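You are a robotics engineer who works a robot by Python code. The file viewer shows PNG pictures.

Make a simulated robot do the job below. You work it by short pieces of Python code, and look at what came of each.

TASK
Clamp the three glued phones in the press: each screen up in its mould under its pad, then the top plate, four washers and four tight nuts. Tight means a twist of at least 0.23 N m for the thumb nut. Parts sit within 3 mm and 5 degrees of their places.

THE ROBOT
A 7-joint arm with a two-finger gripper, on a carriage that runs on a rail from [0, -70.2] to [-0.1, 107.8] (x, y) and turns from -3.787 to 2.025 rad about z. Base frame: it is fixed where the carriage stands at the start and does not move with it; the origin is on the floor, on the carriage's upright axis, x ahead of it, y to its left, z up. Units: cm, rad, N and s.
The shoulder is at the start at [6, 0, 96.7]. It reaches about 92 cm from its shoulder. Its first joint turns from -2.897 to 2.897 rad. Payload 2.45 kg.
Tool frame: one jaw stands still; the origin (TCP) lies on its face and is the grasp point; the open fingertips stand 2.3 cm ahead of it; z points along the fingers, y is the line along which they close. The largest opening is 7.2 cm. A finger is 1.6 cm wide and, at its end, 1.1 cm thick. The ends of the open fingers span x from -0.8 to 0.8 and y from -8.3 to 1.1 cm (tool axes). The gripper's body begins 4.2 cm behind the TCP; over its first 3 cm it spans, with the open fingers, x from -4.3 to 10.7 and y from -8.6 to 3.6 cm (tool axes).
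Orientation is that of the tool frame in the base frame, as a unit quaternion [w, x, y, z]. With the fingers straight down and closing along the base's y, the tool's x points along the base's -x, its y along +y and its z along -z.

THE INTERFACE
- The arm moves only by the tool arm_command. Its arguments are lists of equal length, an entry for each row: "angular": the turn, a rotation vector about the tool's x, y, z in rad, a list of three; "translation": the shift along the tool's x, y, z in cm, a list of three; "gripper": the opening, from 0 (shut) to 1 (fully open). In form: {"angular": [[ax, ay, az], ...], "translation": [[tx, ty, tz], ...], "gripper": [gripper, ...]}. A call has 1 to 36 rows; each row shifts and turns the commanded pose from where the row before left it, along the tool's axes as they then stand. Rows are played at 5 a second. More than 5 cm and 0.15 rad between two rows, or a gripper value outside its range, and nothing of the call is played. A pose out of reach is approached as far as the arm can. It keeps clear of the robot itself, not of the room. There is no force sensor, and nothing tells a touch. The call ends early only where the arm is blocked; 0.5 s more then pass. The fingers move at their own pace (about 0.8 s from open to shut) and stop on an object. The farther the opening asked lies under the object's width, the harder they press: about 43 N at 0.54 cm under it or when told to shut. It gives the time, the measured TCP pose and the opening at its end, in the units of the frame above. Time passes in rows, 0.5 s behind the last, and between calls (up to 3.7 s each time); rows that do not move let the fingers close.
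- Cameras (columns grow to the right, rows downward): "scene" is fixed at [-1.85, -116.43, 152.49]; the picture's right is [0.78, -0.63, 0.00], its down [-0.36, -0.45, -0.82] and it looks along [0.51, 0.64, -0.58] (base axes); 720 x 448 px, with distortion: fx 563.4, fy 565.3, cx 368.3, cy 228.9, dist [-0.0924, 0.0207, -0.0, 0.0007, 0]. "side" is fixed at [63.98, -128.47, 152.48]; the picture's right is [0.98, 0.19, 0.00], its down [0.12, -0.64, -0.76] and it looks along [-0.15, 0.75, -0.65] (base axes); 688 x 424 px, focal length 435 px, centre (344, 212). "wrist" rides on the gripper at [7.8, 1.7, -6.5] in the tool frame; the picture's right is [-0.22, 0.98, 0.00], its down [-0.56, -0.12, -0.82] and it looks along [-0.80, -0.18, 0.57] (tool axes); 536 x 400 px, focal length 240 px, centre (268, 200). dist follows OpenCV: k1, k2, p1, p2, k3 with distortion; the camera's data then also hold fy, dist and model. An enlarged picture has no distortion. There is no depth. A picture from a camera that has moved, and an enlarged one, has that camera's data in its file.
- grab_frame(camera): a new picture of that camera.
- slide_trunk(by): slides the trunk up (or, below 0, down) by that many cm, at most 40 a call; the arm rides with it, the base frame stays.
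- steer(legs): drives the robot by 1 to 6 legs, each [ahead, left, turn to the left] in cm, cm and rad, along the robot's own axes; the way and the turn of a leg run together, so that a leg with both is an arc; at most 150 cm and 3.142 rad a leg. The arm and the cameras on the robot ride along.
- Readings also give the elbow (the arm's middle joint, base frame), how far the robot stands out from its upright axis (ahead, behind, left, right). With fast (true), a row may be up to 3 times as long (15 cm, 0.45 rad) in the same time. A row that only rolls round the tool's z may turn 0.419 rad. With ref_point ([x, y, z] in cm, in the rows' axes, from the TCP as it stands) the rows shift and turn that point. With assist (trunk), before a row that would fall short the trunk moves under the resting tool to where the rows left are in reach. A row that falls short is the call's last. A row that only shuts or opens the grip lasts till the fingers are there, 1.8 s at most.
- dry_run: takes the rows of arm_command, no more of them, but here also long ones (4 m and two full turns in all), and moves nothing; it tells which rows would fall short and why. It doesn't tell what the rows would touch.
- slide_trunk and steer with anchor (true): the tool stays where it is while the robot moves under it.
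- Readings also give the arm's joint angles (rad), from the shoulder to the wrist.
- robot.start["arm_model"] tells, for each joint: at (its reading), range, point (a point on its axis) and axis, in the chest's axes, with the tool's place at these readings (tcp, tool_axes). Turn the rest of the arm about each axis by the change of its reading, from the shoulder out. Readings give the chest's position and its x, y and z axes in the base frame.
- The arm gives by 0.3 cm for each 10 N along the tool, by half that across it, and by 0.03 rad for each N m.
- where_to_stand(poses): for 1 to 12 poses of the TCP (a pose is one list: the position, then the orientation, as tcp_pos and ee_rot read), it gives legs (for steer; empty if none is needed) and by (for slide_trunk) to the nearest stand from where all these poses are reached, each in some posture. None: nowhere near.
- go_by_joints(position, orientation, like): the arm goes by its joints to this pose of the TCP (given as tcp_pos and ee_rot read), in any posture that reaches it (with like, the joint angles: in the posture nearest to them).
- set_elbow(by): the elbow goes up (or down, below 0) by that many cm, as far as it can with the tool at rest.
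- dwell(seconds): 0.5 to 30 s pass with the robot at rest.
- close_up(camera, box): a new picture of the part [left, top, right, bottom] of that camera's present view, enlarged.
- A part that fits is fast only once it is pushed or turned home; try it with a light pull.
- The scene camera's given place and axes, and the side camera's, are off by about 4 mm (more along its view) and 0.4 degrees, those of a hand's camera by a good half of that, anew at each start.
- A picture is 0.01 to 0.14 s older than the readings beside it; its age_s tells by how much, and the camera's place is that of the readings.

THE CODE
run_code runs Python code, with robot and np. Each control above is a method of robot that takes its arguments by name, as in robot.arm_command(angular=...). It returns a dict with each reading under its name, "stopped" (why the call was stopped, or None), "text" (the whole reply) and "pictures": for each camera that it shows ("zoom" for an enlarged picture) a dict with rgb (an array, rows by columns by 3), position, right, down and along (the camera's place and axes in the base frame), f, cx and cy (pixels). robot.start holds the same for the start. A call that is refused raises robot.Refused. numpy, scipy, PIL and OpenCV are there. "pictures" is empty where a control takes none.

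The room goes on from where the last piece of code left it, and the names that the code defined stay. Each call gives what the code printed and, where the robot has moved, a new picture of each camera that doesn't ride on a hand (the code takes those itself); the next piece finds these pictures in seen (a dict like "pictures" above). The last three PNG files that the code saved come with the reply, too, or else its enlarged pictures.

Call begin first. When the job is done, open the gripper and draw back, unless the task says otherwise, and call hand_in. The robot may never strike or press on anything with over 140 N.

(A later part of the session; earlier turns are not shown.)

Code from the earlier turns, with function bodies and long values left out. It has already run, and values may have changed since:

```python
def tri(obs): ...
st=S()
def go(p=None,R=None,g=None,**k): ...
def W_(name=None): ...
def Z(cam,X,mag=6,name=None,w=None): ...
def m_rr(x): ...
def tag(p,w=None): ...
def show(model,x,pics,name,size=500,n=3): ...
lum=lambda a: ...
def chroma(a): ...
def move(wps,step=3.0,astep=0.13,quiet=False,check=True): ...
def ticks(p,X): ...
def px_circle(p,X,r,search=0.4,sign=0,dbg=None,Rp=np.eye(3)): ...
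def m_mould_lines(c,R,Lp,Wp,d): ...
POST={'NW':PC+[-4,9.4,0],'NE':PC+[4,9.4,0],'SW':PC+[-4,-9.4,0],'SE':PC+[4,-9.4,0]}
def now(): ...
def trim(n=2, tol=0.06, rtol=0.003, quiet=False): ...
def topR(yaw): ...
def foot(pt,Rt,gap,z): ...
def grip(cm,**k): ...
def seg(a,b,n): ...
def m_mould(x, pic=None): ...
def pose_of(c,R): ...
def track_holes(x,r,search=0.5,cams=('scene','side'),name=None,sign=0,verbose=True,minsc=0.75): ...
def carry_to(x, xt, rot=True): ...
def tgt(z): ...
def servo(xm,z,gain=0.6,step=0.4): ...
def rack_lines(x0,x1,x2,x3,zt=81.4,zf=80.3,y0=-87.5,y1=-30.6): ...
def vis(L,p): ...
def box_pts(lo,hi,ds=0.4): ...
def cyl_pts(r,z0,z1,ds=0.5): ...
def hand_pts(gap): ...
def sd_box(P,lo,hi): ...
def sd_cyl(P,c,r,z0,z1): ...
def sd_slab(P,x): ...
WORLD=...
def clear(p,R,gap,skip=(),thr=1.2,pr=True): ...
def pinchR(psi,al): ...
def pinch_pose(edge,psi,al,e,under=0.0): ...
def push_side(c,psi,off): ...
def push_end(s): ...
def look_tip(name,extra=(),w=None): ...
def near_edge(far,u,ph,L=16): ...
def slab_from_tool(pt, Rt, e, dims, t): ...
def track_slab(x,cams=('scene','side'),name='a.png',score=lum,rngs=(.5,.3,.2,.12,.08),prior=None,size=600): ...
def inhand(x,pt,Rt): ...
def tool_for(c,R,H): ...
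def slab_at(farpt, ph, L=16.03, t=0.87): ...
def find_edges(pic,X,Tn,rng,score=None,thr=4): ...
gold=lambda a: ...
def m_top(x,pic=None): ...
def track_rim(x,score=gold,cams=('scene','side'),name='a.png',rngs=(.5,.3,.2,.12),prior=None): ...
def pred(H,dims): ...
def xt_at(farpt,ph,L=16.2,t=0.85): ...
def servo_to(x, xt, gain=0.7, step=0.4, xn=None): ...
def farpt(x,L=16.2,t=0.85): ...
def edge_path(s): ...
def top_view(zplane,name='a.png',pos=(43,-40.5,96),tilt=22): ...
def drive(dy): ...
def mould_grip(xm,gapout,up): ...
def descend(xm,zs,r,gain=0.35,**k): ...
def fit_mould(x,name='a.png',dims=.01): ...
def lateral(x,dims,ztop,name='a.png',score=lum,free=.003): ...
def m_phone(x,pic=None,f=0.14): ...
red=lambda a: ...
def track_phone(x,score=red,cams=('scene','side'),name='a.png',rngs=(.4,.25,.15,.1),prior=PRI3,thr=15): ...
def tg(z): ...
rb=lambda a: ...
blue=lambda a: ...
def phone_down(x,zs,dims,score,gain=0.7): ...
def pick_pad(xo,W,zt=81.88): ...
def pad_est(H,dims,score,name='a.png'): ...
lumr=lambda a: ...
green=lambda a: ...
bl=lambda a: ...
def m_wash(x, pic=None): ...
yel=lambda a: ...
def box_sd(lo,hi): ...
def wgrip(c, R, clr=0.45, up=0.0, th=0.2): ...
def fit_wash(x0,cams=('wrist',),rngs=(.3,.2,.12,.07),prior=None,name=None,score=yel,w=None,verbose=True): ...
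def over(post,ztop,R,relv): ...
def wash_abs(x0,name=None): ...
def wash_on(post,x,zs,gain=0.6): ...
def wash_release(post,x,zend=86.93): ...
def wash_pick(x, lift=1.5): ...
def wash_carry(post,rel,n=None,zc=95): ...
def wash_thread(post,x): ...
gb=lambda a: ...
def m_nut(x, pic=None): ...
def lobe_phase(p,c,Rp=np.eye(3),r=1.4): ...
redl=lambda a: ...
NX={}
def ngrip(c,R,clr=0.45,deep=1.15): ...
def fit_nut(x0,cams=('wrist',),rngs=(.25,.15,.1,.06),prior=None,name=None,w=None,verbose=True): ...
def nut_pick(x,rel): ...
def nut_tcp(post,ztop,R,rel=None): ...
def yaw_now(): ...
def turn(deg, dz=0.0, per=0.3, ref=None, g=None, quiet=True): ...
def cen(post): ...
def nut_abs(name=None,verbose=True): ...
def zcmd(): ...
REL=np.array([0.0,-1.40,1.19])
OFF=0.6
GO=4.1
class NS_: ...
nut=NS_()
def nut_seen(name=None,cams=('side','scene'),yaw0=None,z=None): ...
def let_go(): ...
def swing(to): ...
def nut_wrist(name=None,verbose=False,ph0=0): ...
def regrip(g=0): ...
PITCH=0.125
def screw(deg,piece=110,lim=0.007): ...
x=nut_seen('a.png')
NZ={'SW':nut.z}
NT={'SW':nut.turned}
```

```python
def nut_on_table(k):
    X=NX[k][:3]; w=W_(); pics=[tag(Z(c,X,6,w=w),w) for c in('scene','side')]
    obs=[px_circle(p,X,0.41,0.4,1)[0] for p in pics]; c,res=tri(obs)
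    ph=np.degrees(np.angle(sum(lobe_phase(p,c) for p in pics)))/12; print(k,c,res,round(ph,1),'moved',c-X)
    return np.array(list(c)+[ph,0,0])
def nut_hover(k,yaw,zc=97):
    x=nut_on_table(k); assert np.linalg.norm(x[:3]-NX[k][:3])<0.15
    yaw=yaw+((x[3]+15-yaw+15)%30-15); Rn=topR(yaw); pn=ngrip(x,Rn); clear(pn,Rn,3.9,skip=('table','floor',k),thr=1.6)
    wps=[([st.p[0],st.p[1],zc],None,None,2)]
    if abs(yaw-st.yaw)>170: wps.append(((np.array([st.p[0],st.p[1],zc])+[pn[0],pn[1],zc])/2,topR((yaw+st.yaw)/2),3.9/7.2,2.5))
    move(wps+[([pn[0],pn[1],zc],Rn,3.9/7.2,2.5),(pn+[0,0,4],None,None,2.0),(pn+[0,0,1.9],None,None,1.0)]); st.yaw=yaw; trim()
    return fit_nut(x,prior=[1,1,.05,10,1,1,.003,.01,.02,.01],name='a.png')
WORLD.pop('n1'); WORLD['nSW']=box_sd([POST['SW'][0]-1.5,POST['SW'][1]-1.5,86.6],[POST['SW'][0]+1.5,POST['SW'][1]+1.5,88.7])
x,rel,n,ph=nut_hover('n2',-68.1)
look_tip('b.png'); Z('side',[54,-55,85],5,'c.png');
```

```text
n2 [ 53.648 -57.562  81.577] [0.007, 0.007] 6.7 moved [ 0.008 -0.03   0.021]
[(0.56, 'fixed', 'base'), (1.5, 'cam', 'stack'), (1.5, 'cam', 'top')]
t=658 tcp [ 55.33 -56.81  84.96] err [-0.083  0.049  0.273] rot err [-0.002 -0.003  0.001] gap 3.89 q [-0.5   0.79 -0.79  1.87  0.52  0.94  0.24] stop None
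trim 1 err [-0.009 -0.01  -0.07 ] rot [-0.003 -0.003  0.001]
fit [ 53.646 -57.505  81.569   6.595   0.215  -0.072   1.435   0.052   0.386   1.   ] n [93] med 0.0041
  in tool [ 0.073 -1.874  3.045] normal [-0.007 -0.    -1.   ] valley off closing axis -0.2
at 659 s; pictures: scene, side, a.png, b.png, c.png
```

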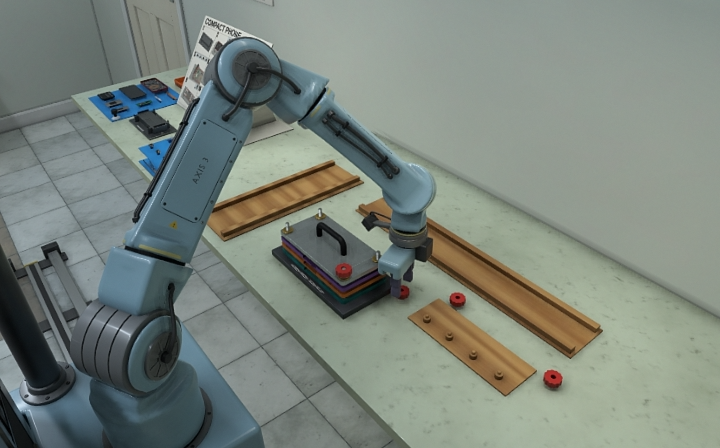

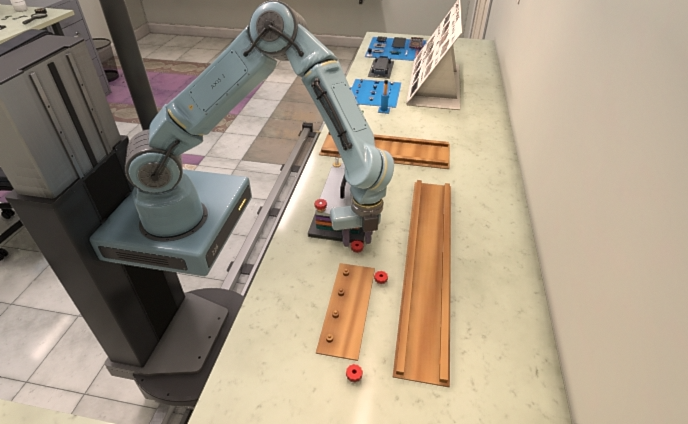

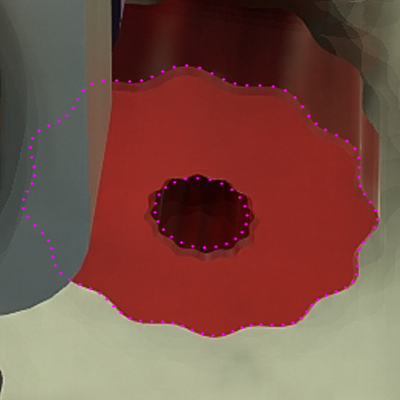

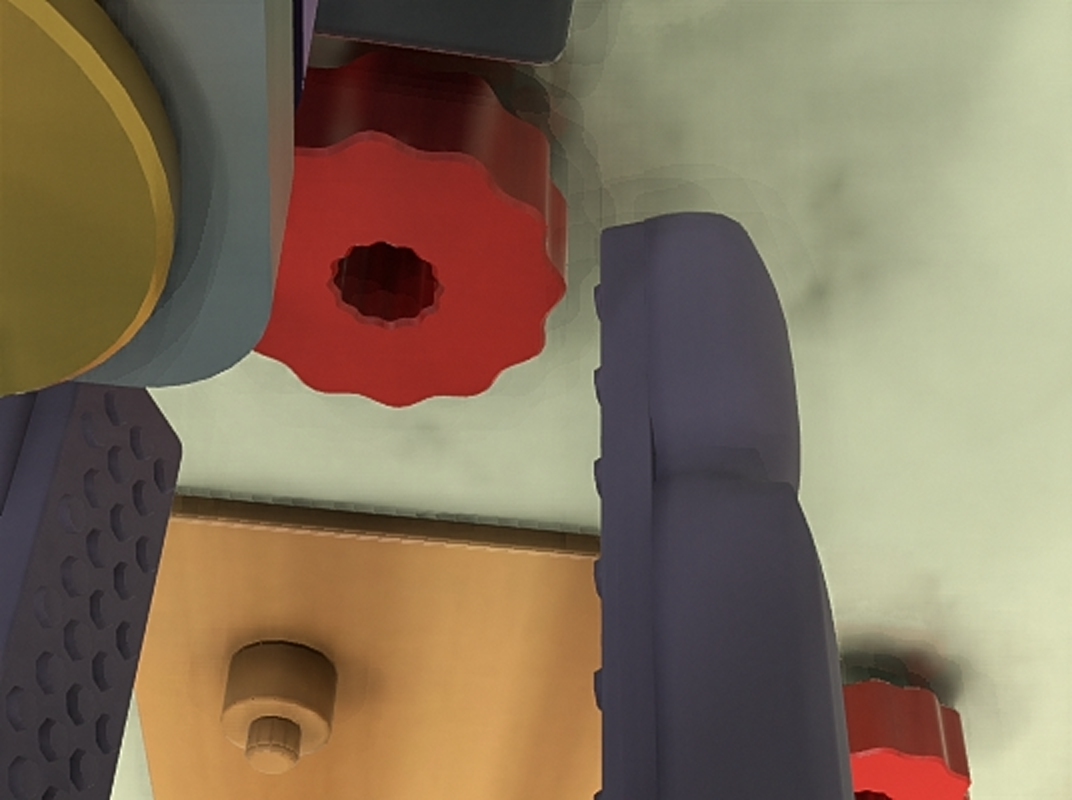

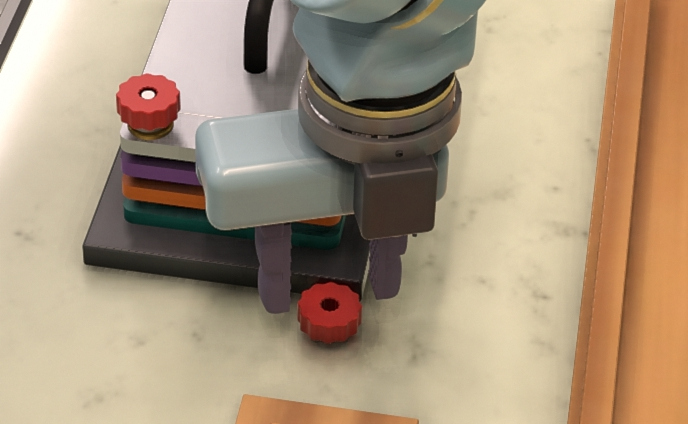

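```python
x,rel,n,ph=nut_pick(x,rel)
look_tip('b.png');
```

```text
fit [ 53.659 -57.497  81.567   6.622  -0.089  -0.023   1.435   0.051   0.389   1.   ] n [95] med 0.0058
  in tool [ 0.086 -1.816  1.32 ] normal [-0.003  0.    -1.   ] valley off closing axis -0.1
fit [ 53.71  -57.58   81.572   6.449  -0.251   0.128   1.435   0.05    0.384   1.   ] n [62] med 0.0041
  in tool [-0.065 -1.503  1.243] normal [-0.001  0.005 -1.   ] valley off closing axis -0.3
t=663 tcp [ 55.12 -56.94  82.83] err [ 0.118 -0.088  0.108] rot err [-0.004 -0.002  0.001] gap 2.83 q [-0.48  0.82 -0.75  1.9   0.57  0.88  0.22] stop None
fit [ 53.802 -57.531  81.577   6.56   -0.184   0.21    1.435   0.049   0.385   1.   ] n [62] med 0.0048
  in tool [-0.061 -1.392  1.232] normal [-0.002  0.006 -1.   ] valley off closing axis -0.2
t=664 tcp [ 55.04 -56.88  84.28] err [ 0.038 -0.028  0.058] rot err [-0.004 -0.002  0.001] gap 2.83 q [-0.5   0.79 -0.78  1.9   0.53  0.92  0.24] stop None
fit [ 53.728 -57.437  83.049   6.381  -0.334  -0.069   1.435   0.048   0.391   1.   ] n [76] med 0.0056
  in tool [-0.058 -1.384  1.217] normal [ 0.001  0.001 -1.   ] valley off closing axis -0.4
at 664 s; pictures: scene, side, a.png, b.png
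```

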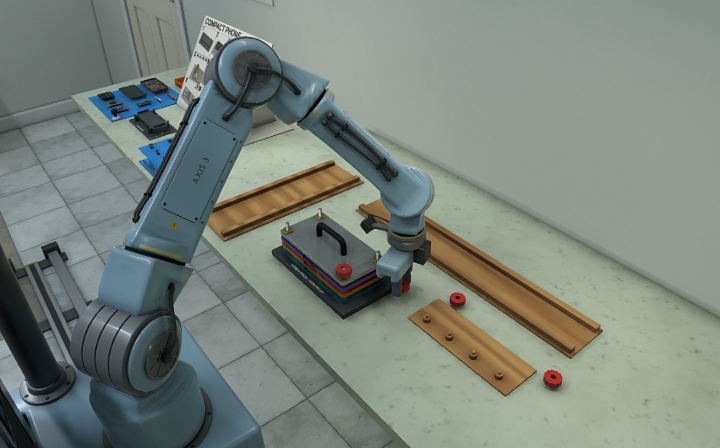

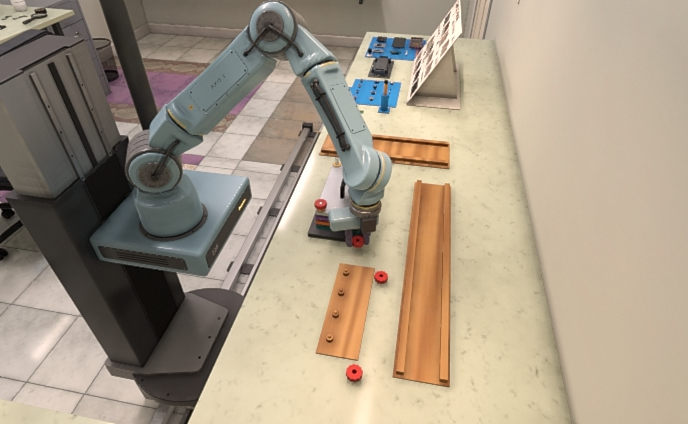

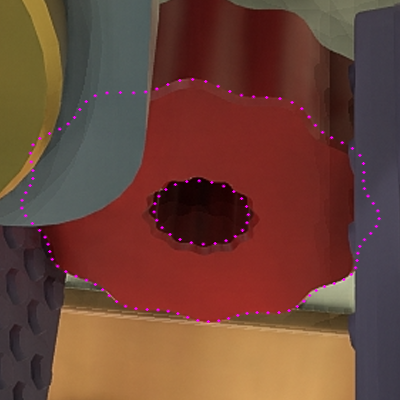

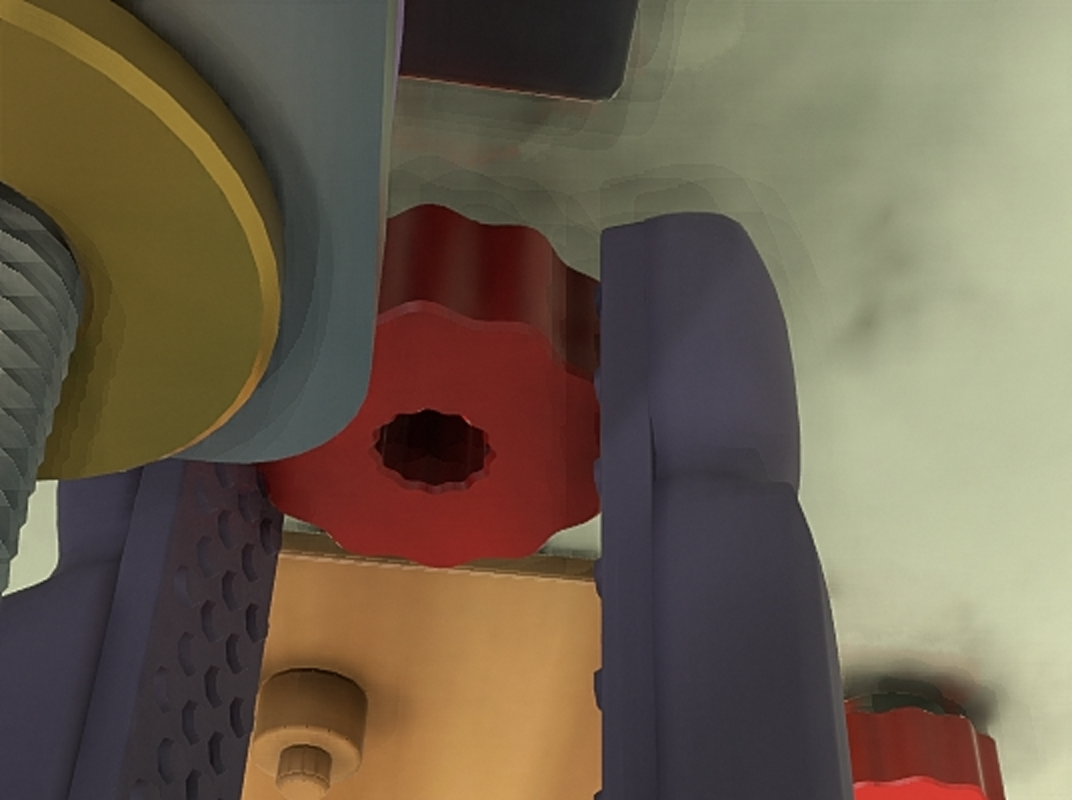

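```python
def nut_place(post,rel,zc=95):
    global REL
    REL=np.array(rel); nut.post=post; R=topR(-90); P=np.array(POST[post][:2]); pt_=nut_tcp(post,90.55,R)
    move([([st.p[0],st.p[1],zc],None,None,2.0),([pt_[0],pt_[1],zc],R,None,2.5),(pt_,R,None,1.0)]); st.yaw=-90.0; trim()
    x=nut_abs('a.png',verbose=False); print('over',x[:2]-P,x[2],x[3:6]); assert np.abs(x[:2]-P).max()<0.35 and abs(x[2]-90.55)<0.3
    for i in range(4):
        d=np.concatenate([(P-x[:2])*0.7,[90.35-x[2]]]); go(st.p+d,step=0.2,quiet=True)
        x=nut_abs('a.png',verbose=False); print('over',x[:2]-P,x[2],x[3:6])
        if np.hypot(*(x[:2]-P))<0.07: break
    off=x[2]-zcmd()
    for dz in[.3,.3,.3,.3,.2,.15,.15,.15]:
        d=np.concatenate([np.clip((P-x[:2])*0.3,-.05,.05),[-dz]]); go(st.p+d,step=0.2,quiet=True)
        x=nut_abs('a.png',verbose=False); lag=x[2]-zcmd()-off; print('nut',x[:2]-P,round(x[2],3),x[3:6],'lag',round(lag,2))
        if lag>0.2: break
    nut.z=x[2]; nut.turned=0
    return x
WORLD.pop('n2')
x=nut_place('NE',[-0.03,-1.39,1.19])
Z('side',x[:3]-[0,0,1.5],6,'b.png');
```

```text
t=668 tcp [ 53.48 -33.74  91.82] err [ 0.035 -0.14   0.08 ] rot err [-0.003 -0.003  0.006] gap 2.83 q [-1.06  0.81 -1.02  1.73  0.43  1.25  0.99] stop None
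trim 1 err [ 0.057  0.051 -0.195] rot [-0.004 -0.002 -0.004]
over [-0.025  0.006] 90.38174980164852 [-16.247  -0.493  -1.667]
over [-0.023  0.006] 90.38229035560539 [-15.799  -0.553  -1.772]
nut [-0.029  0.01 ] 89.994 [-14.823  -0.37   -0.928] lag -0.09
nut [-0.035  0.029] 89.728 [-15.472   0.385  -0.533] lag -0.05
nut [ 0.042 -0.075] 89.48 [-15.957   0.63   -0.826] lag -0.0
nut [-0.052 -0.042] 89.247 [-16.441   0.729  -1.058] lag 0.07
nut [ 0.006 -0.007] 89.138 [-15.854   0.719  -0.633] lag 0.16
nut [-0.01  -0.058] 88.864 [-16.75    0.239  -0.74 ] lag 0.03
nut [-0.009 -0.057] 88.856 [-16.352   0.252  -0.628] lag 0.17
nut [-0.012 -0.058] 88.856 [-16.307   0.262  -0.506] lag 0.32
at 674 s; pictures: scene, side, a.png, b.png
```

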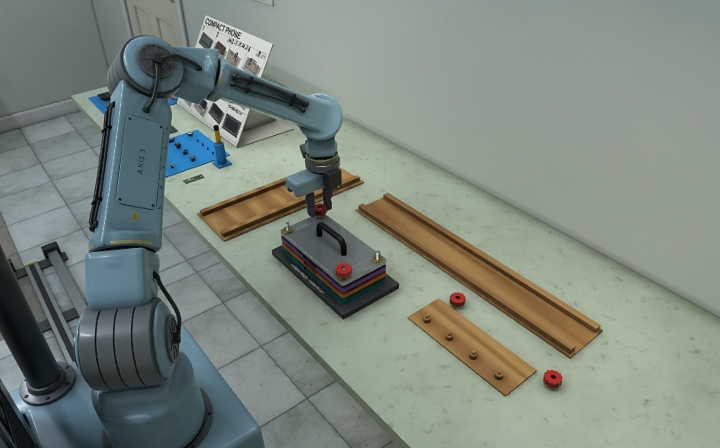

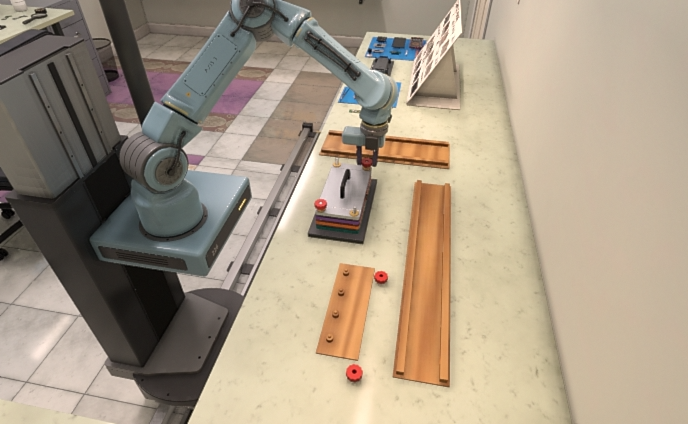

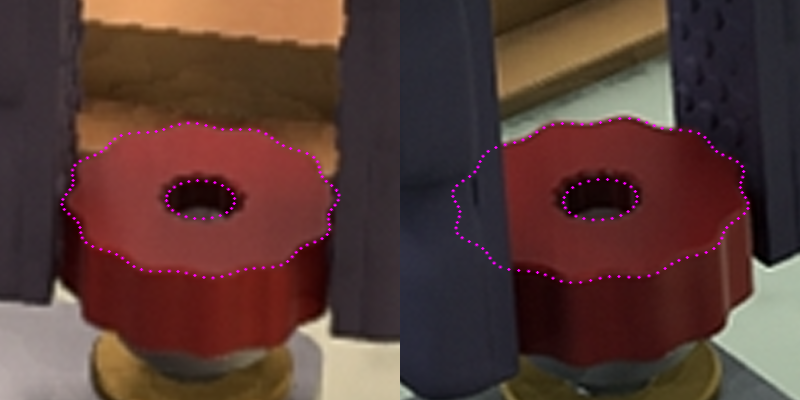

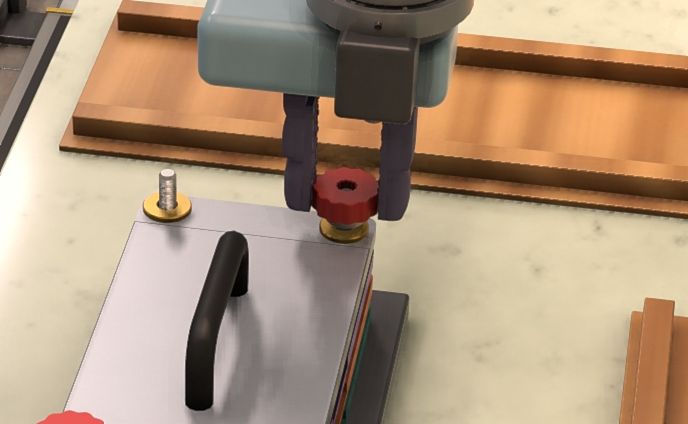

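```python
_turn=turn
def turn(deg,dz=0.0,per=0.148,ref=None,g=None,quiet=True):
    rf=[REL[0],REL[1],0.] if ref is None else list(map(float,ref)); a=np.radians(deg); n=max(1,int(np.ceil(abs(a)/per-1e-9)))
    d=robot.dry_run(angular=[[0,0,a/n]]*n,translation=[[0,0,dz/n]]*n,gripper=[float(st.g)]*n,ref_point=rf)
    if 'every row is in reach' not in d['text']: print(d['text']); raise RuntimeError('not in reach')
    return _turn(deg,dz,per,ref,g,quiet)
def regrip(g=0):
    x,rel,n,ph=nut_wrist()
    if abs(ph)>1.5: turn(-ph,ref=[0,REL[1]-OFF,0])
    d=rel-REL-[0,-0.03,0]; assert abs(d[0])<0.4 and -1.0<d[1]<-0.2 and abs(d[2])<0.5,(rel,)
    nom=np.array([0,-OFF,0]); d=nom+(d-nom)*[0.6,0.7,0.5]
    go(st.p+st.R@d,step=0.3,quiet=True); grip(3.2,quiet=True); grip(g,quiet=True)
    x,rel,n,ph2=nut_wrist(); print('regrip yaw',round(st.yaw,1),'ph',round(ph,1),'->',round(ph2,1),'rel',rel,'gap',st.last['finger_gap'],'cmd centre',(st.p+st.R@REL)-[*POST[nut.post][:2],nut.z])
def run_on(nstrokes=2):
    global REL
    go(st.p+[0,0,0.08],quiet=True); screw(120,piece=60)
    REL=np.array([0.0,-1.40,1.19])
    let_go(); swing(-90); x=nut_seen('a.png'); print(x[:6],nut.z); nut.z=x[2]
    for i in range(nstrokes):
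        swing(120); regrip(); ok=screw(330)
        let_go(); swing(-90); x=nut_seen('a.png'); print(x[:6],nut.z); nut.z=x[2]
        if not ok: break
    NZ[nut.post]=nut.z; NT[nut.post]=nut.turned
run_on()
go(st.p+[0,0,6],step=1.5)
Z('side',[*POST['NE'][:2],88],6,'b.png');
```

```text
yaw -150 turned 60 c [ 0.123 -0.02  88.897] rot [-0.003 -0.001 -0.004] gap 2.83 j7 1.77
  yaw -210 turned 120 c [ 0.033 -0.082 88.862] rot [-0.002  0.002 -0.   ] gap 2.83 j7 2.57
[ 52.055 -33.677  88.799  13.205   0.087  -0.138] 88.81456290790273
regrip yaw 120.0 ph -1.3 -> -1.2 rel [ 0.065 -1.394  1.198] gap 2.83 cmd centre [-0.066 -0.127  0.032]
  yaw 10 turned 230 c [ 0.012 -0.081 88.757] rot [ 0.004 -0.001 -0.003] gap 2.83 j7 -0.32
  yaw -100 turned 340 c [ 0.011 -0.134 88.709] rot [-0.005 -0.003  0.   ] gap 2.83 j7 1.13
  yaw -210 turned 450 c [-0.017  0.019 88.69 ] rot [-0.005  0.002 -0.001] gap 2.83 j7 2.58
[ 52.052 -33.688  88.693  13.635   0.017  -0.075] 88.68447276404054
regrip yaw 120.0 ph -0.6 -> -0.4 rel [ 0.202 -1.359  1.1  ] gap 2.83 cmd centre [-0.036 -0.125 -0.044]
  yaw 10 turned 560 c [ 0.117 -0.08  88.664] rot [-0.004 -0.001 -0.001] gap 2.83 j7 -0.31
  yaw -100 turned 670 c [ 0.008 -0.126 88.609] rot [-0.003  0.002 -0.001] gap 2.83 j7 1.12
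  yaw -210 turned 780 c [-0.23   0.011 88.647] rot [0.003 0.    0.   ] gap 2.83 j7 2.57
[ 52.057 -33.665  88.563 -15.211   0.025   0.002] 88.57833885780443
t=728 tcp [ 53.83 -33.54  96.04] err [-0.225  0.09   0.272] rot err [-0.001  0.001 -0.   ] gap 4.11 q [-1.06  0.75 -1.03  1.66  0.32  1.35  1.03] stop None
at 728 s; pictures: scene, side, a.png, b.png
```

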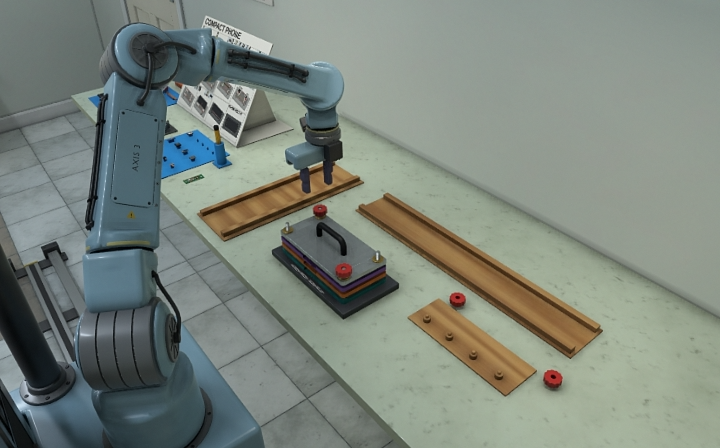

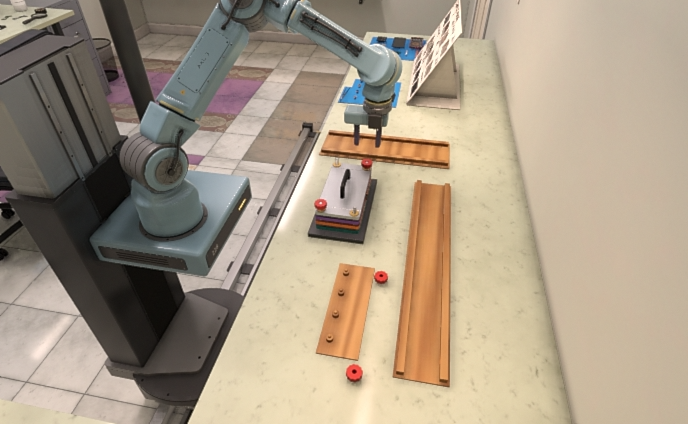

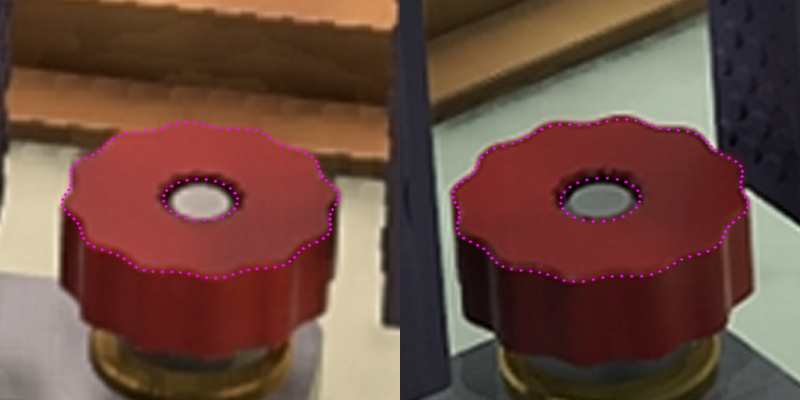

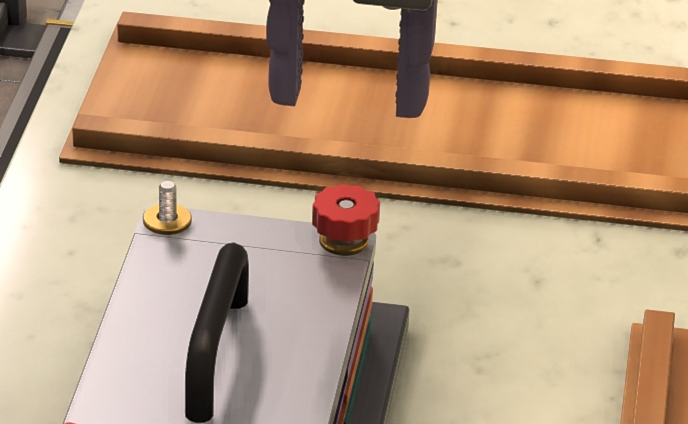

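```python
WORLD['nNE']=box_sd([POST['NE'][0]-1.5,POST['NE'][1]-1.5,86.6],[POST['NE'][0]+1.5,POST['NE'][1]+1.5,88.7])
x,rel,n,ph=nut_hover('n3',-9.9)
x,rel,n,ph=nut_pick(x,rel)
look_tip('b.png');
```

```text
n3 [ 60.262 -65.77   81.575] [0.004, 0.004] 5.3 moved [-0.002  0.001  0.033]
[(0.36, 'moving', 'pegs'), (1.15, 'fixed', 'pegs')]
t=733 tcp [ 60.46 -63.73  84.83] err [-0.123  0.168  0.145] rot err [-0.    -0.002 -0.   ] gap 3.88 q [-0.16  0.8  -0.5   1.64  0.24  0.96 -0.64] stop None
trim 1 err [-0.011  0.094  0.078] rot [ 0.001 -0.001 -0.001]
fit [ 60.274 -65.709  81.572   5.186  -0.077  -0.039   1.435   0.053   0.392   1.   ] n [110] med 0.0035
  in tool [-0.027 -1.932  3.189] normal [-0.     0.002 -1.   ] valley off closing axis -0.0
fit [ 60.21  -65.725  81.546   5.491   0.031  -0.093   1.434   0.051   0.392   1.   ] n [107] med 0.0054
  in tool [ 0.019 -1.774  1.188] normal [ 0.     0.001 -1.   ] valley off closing axis 0.3
fit [ 60.189 -65.706  81.535   5.275   0.058  -0.018   1.435   0.052   0.396   1.   ] n [96] med 0.0048
  in tool [ 0.024 -1.475  1.208] normal [-0.    -0.001 -1.   ] valley off closing axis 0.0
t=737 tcp [ 60.4  -64.3   82.76] err [-0.125 -0.011  0.048] rot err [-0.  0. -0.] gap 2.83 q [-0.14  0.83 -0.48  1.65  0.27  0.91 -0.65] stop None
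fit [ 60.184 -65.664  81.541   5.089   0.075   0.022   1.435   0.052   0.395   1.   ] n [82] med 0.0052
  in tool [ 0.001 -1.398  1.203] normal [-0.001 -0.001 -1.   ] valley off closing axis -0.2
t=738 tcp [ 60.48 -64.34  84.27] err [-0.045 -0.051  0.058] rot err [-0.  0. -0.] gap 2.83 q [-0.15  0.81 -0.49  1.65  0.24  0.95 -0.64] stop None
fit [ 60.244 -65.692  83.105   5.144   0.524  -0.329   1.435   0.052   0.393   1.   ] n [80] med 0.0071
  in tool [ 0.029 -1.379  1.165] normal [ 0.002 -0.01  -1.   ] valley off closing axis -0.1
at 738 s; pictures: scene, side, a.png, b.png
```

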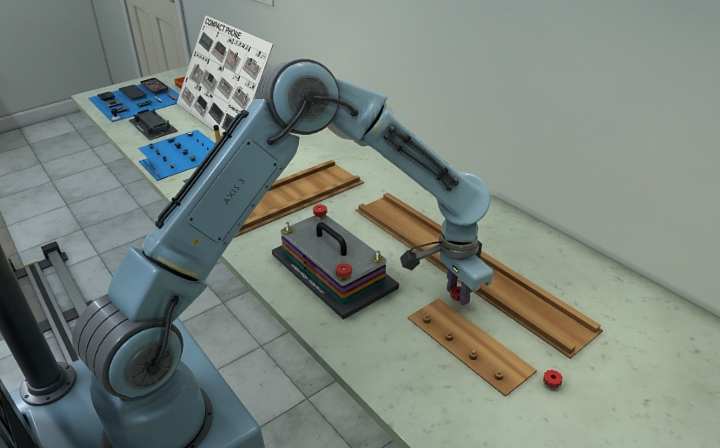

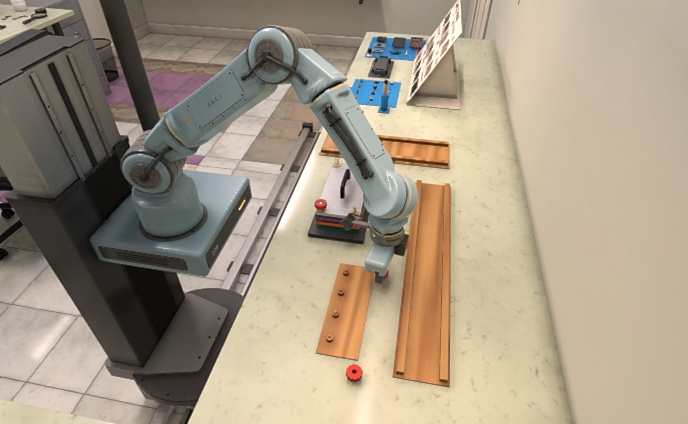

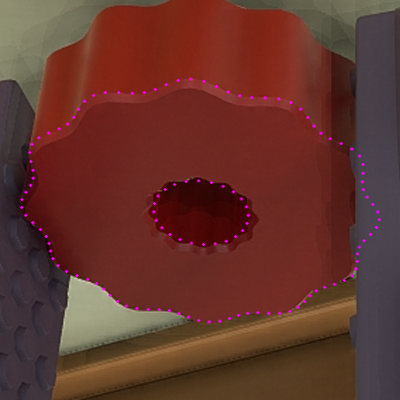

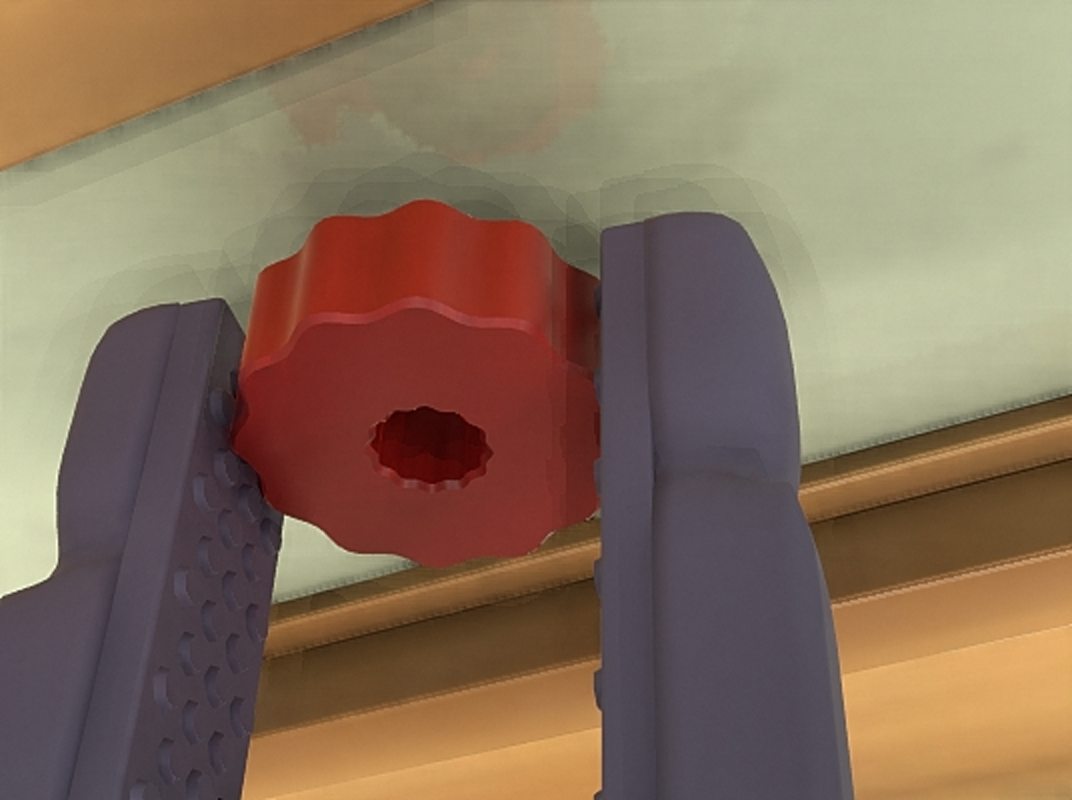

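```python
WORLD.pop('n3')
x=nut_place('NW',[0.01,-1.39,1.19])
Z('side',x[:3]-[0,0,1.5],6,'b.png');
```

```text
t=743 tcp [ 45.44 -33.71  91.84] err [-0.005 -0.07   0.1  ] rot err [-0.     0.003  0.003] gap 2.83 q [-1.24  0.67 -1.05  1.99  0.45  1.08  1.07] stop None
trim 1 err [ 0.011  0.086 -0.028] rot [-0.002  0.002  0.002]
over [-0.076  0.037] 90.51623287305904 [-14.602  -0.045  -1.104]
over [ 0.02  -0.032] 90.40947197834507 [-15.301  -0.096  -0.886]
nut [-0.093 -0.043] 90.057 [-14.929  -0.33   -0.662] lag -0.05
nut [ 0.021 -0.095] 89.765 [-15.532   0.237   0.234] lag -0.04
nut [ 0.01 -0.12] 89.43 [-15.387   0.468  -0.436] lag -0.08
nut [-0.011  0.022] 89.209 [-15.19    0.409  -0.103] lag -0.0
nut [-0.015 -0.005] 89.038 [-16.067   0.035  -0.222] lag 0.03
nut [-0.01 -0.02] 88.835 [-15.233   0.418  -0.145] lag -0.02
nut [-0.011 -0.025] 88.836 [-15.469   0.552  -0.148] lag 0.13
nut [-0.013 -0.029] 88.841 [-15.869   0.246  -0.256] lag 0.28
at 749 s; pictures: scene, side, a.png, b.png
```

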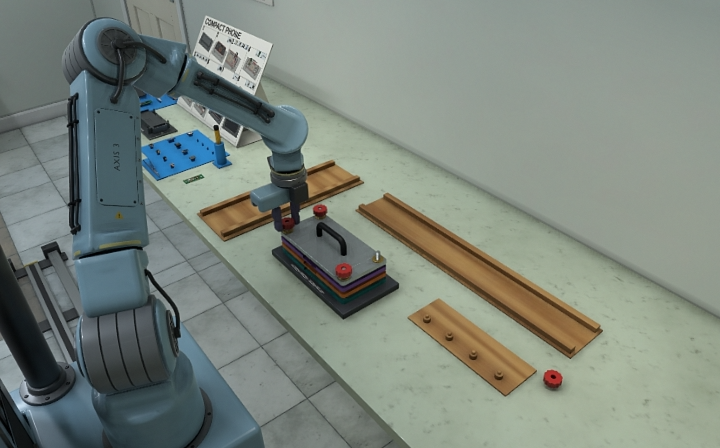

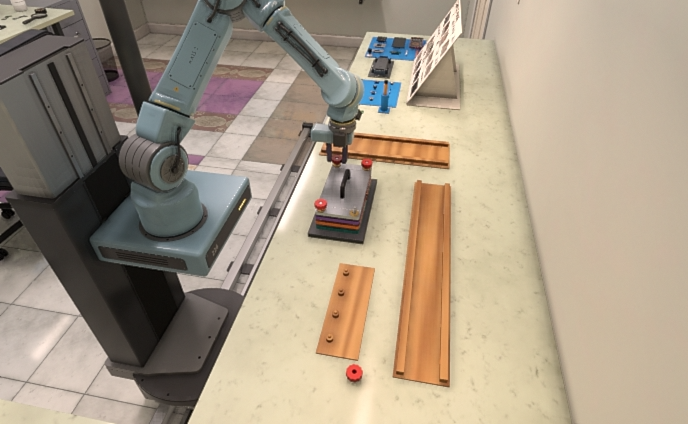

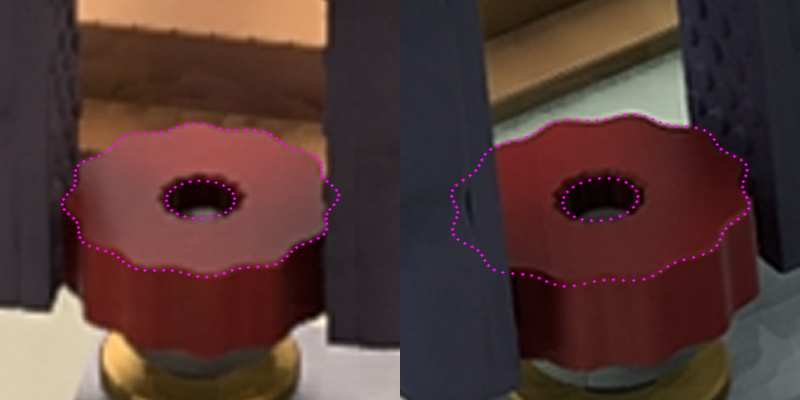

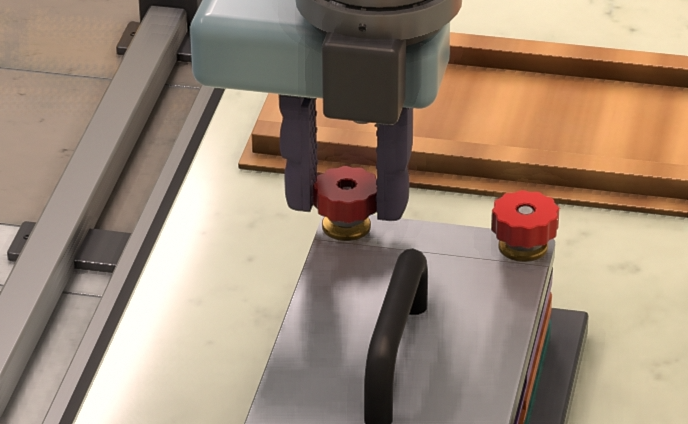

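```python
run_on()
go(st.p+[0,0,6],step=1.5)
Z('side',[*POST['NW'][:2],88],6,'b.png');
```

```text
yaw -150 turned 60 c [-0.094 -0.099 88.844] rot [-0.    -0.001  0.003] gap 2.83 j7 1.8
  yaw -210 turned 120 c [-0.058 -0.091 88.777] rot [-0.    -0.002 -0.005] gap 2.83 j7 2.6
[ 44.038 -33.638  88.781  13.706  -0.004   0.107] 88.79947327287758
regrip yaw 118.0 ph -2.0 -> 0.3 rel [ 0.004 -1.405  1.202] gap 2.84 cmd centre [-0.002 -0.077 -0.033]
  yaw 8 turned 230 c [-0.022 -0.02  88.768] rot [ 0.    -0.001 -0.005] gap 2.84 j7 -0.18
  yaw -102 turned 340 c [-0.012 -0.086 88.774] rot [-0.001  0.    -0.004] gap 2.84 j7 1.2
  yaw -212 turned 450 c [-0.114 -0.121 88.726] rot [ 0.     0.001 -0.002] gap 2.84 j7 2.62
[ 44.052 -33.643  88.652  13.895  -0.041   0.188] 88.66678248612237
regrip yaw 118.1 ph -1.9 -> 0.4 rel [ 0.085 -1.409  1.283] gap 2.8 cmd centre [-0.043  0.035 -0.102]
  yaw 8 turned 560 c [-0.02  -0.068 88.681] rot [ 0.003  0.    -0.003] gap 2.8 j7 -0.19
  yaw -102 turned 670 c [ 0.017 -0.139 88.675] rot [-0.003 -0.007 -0.   ] gap 2.8 j7 1.2
  yaw -212 turned 780 c [-0.15  -0.074 88.778] rot [-0.003 -0.     0.001] gap 2.8 j7 2.62
[ 44.043 -33.643  88.538  14.127   0.105   0.141] 88.5373383541243
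t=805 tcp [ 46.03 -33.64  96.06] err [-0.025 -0.01   0.333] rot err [ 0.003 -0.003  0.001] gap 4.06 q [-1.26  0.62 -1.1   1.93  0.33  1.18  1.11] stop None
at 805 s; pictures: scene, side, a.png, b.png
```

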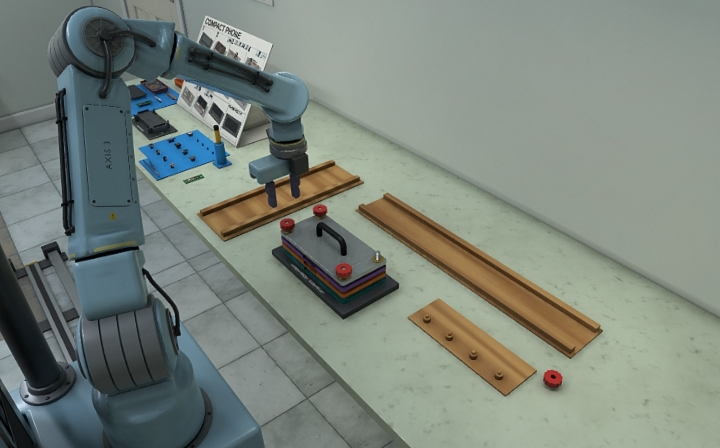

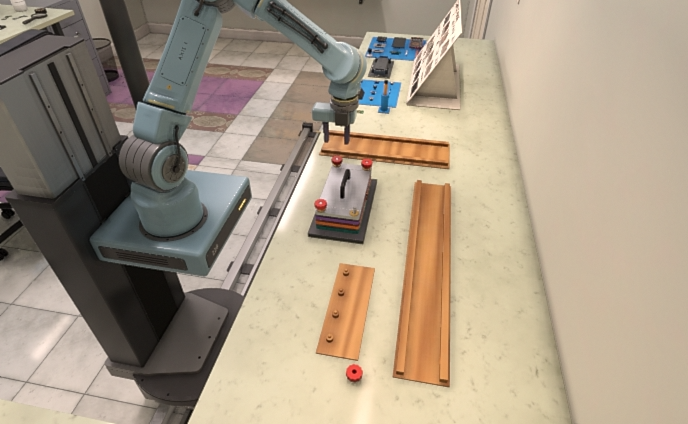

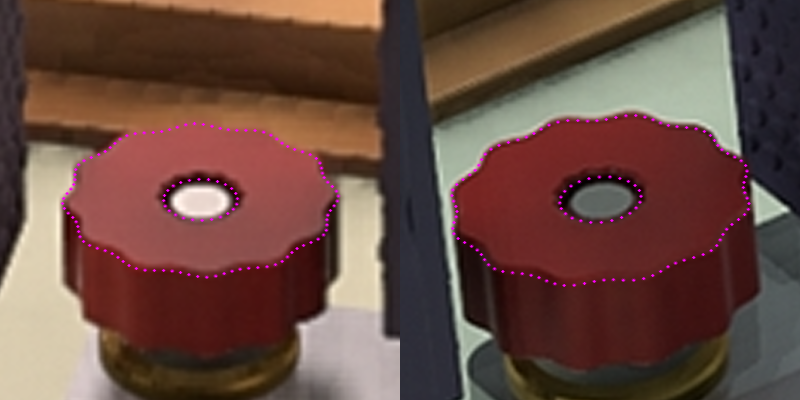

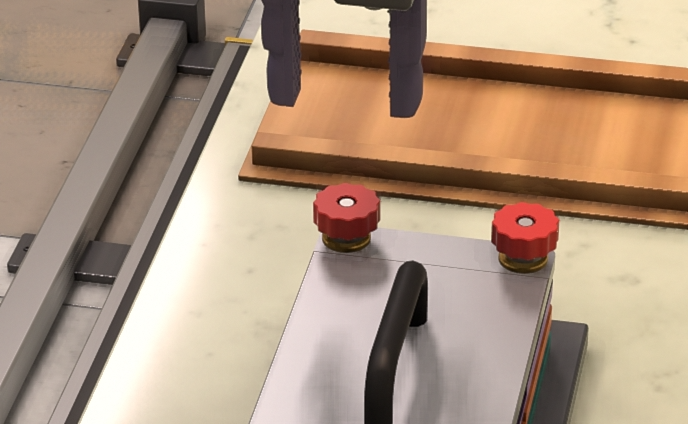

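```python
WORLD['nNW']=box_sd([POST['NW'][0]-1.5,POST['NW'][1]-1.5,86.6],[POST['NW'][0]+1.5,POST['NW'][1]+1.5,88.7])
x,rel,n,ph=nut_hover('n4',-90)
x,rel,n,ph=nut_pick(x,rel)
look_tip('b.png');
```

```text
n4 [ 58.38  -88.709  81.57 ] [0.007, 0.007] -14.8 moved [-0.003 -0.006  0.031]
[]
t=812 tcp [ 60.33 -88.81  84.88] err [ 0.05  -0.107  0.2  ] rot err [ 0.003 -0.003 -0.002] gap 3.96 q [ 0.19  1.06 -0.78  1.23  0.37  1.34  0.18] stop None
trim 1 err [-0.046  0.249 -0.046] rot [-0.004  0.002  0.008]
fit [ 58.375 -88.589  81.579 -14.757  -0.417  -0.099   1.435   0.052   0.387   1.   ] n [115] med 0.0044
  in tool [-0.104 -1.853  3.059] normal [ 0.004 -0.002 -1.   ] valley off closing axis -0.4
fit [ 58.353 -88.791  81.605 -14.567  -0.829  -0.283   1.435   0.052   0.387   1.   ] n [111] med 0.0062
  in tool [ 0.022 -1.814  1.265] normal [ 0.011 -0.002 -1.   ] valley off closing axis -0.2
fit [ 58.423 -88.634  81.6   -14.657  -0.342  -0.249   1.435   0.051   0.383   1.   ] n [97] med 0.0051
  in tool [ 0.055 -1.476  1.244] normal [ 0.002 -0.004 -1.   ] valley off closing axis -0.3
t=817 tcp [ 59.9  -88.67  82.78] err [-0.023  0.115  0.024] rot err [-0.004  0.001  0.008] gap 2.82 q [ 0.18  1.08 -0.76  1.26  0.4   1.28  0.18] stop None
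fit [ 58.537 -88.576  81.647 -14.88    0.084  -0.025   1.435   0.051   0.383   1.   ] n [82] med 0.0062
  in tool [ 0.103 -1.382  1.18 ] normal [-0.006 -0.002 -1.   ] valley off closing axis -0.5
t=818 tcp [ 59.78 -88.72  84.31] err [-0.143  0.065  0.054] rot err [-0.003 -0.     0.008] gap 2.82 q [ 0.18  1.06 -0.77  1.25  0.37  1.31  0.18] stop None
fit [ 58.469 -88.611  83.13  -15.19    0.514   0.227   1.435   0.051   0.389   1.   ] n [79] med 0.0069
  in tool [ 0.122 -1.373  1.157] normal [-0.014  0.    -1.   ] valley off closing axis -0.9
at 818 s; pictures: scene, side, a.png, b.png
```

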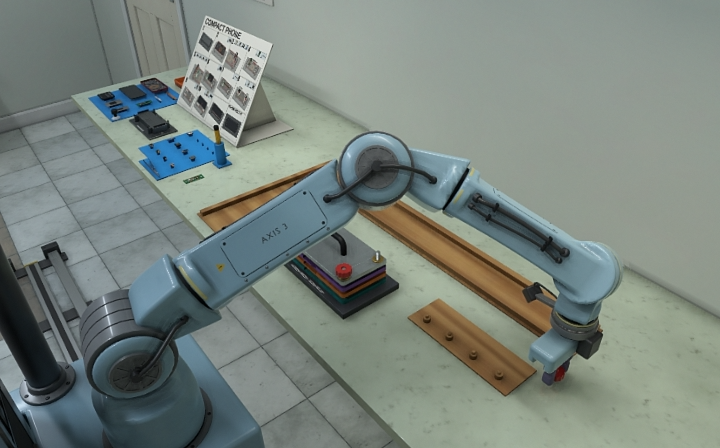

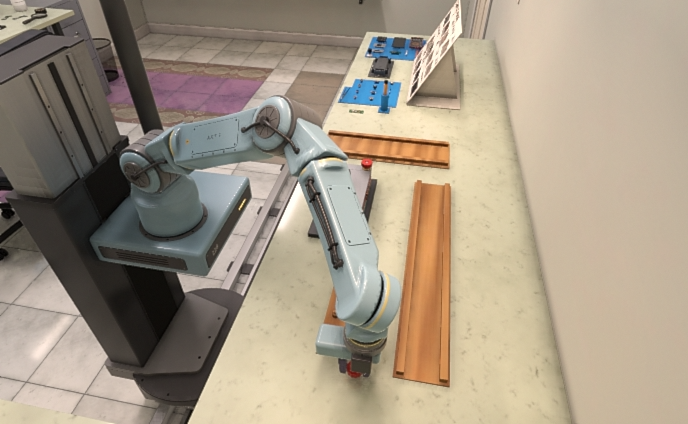

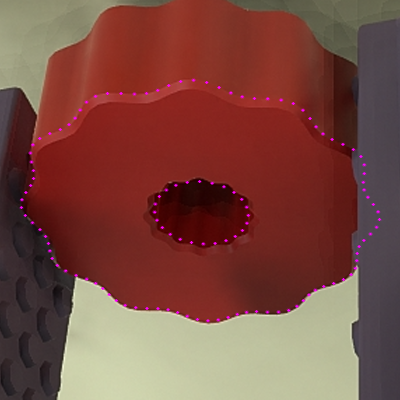

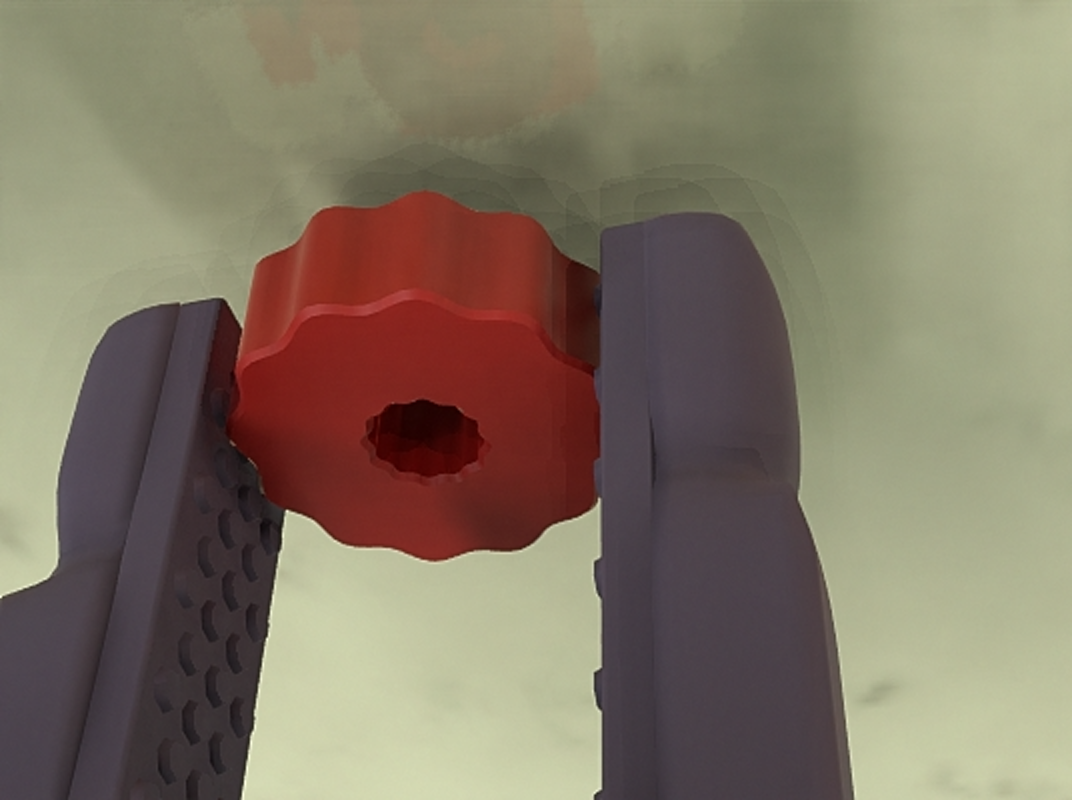

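```python
WORLD.pop('n4')
x=nut_place('SE',[0.10,-1.39,1.19])
Z('side',x[:3]-[0,0,1.5],6,'b.png');
```

```text
t=823 tcp [ 53.26 -52.61  91.59] err [-0.185 -0.08  -0.15 ] rot err [-0.003  0.003  0.006] gap 2.82 q [-0.73  0.7  -0.97  1.9   0.41  1.1   0.67] stop None
trim 1 err [ 0.007 -0.101 -0.025] rot [ 0.005 -0.003 -0.004]
over [-0.06  -0.089] 90.55080196879531 [-15.861  -1.655  -0.352]
over [-0.055  0.086] 90.30351843987084 [-15.984  -1.827  -0.483]
over [-0.035  0.08 ] 90.37439274103974 [-15.479  -1.43   -0.589]
over [0.07  0.005] 90.39572704952262 [-15.56   -1.783  -0.527]
over [-0.006 -0.106] 90.29203469012573 [-15.746  -1.493  -0.505]
nut [ 0.004 -0.122] 89.955 [-14.976  -1.475  -0.617] lag -0.04
nut [ 0.018 -0.005] 89.698 [-15.387  -1.902  -0.465] lag 0.01
nut [-0.032  0.003] 89.497 [-15.372  -1.931  -0.543] lag 0.11
nut [-0.011  0.019] 89.094 [-15.579  -1.729  -0.78 ] lag 0.0
nut [ 0.001 -0.064] 88.893 [-16.64   -1.906  -1.22 ] lag 0.0
nut [ 0.001 -0.066] 88.895 [-16.626  -1.942  -1.143] lag 0.15
nut [-0.001 -0.066] 88.895 [-16.513  -1.941  -1.112] lag 0.3
at 830 s; pictures: scene, side, a.png, b.png
```

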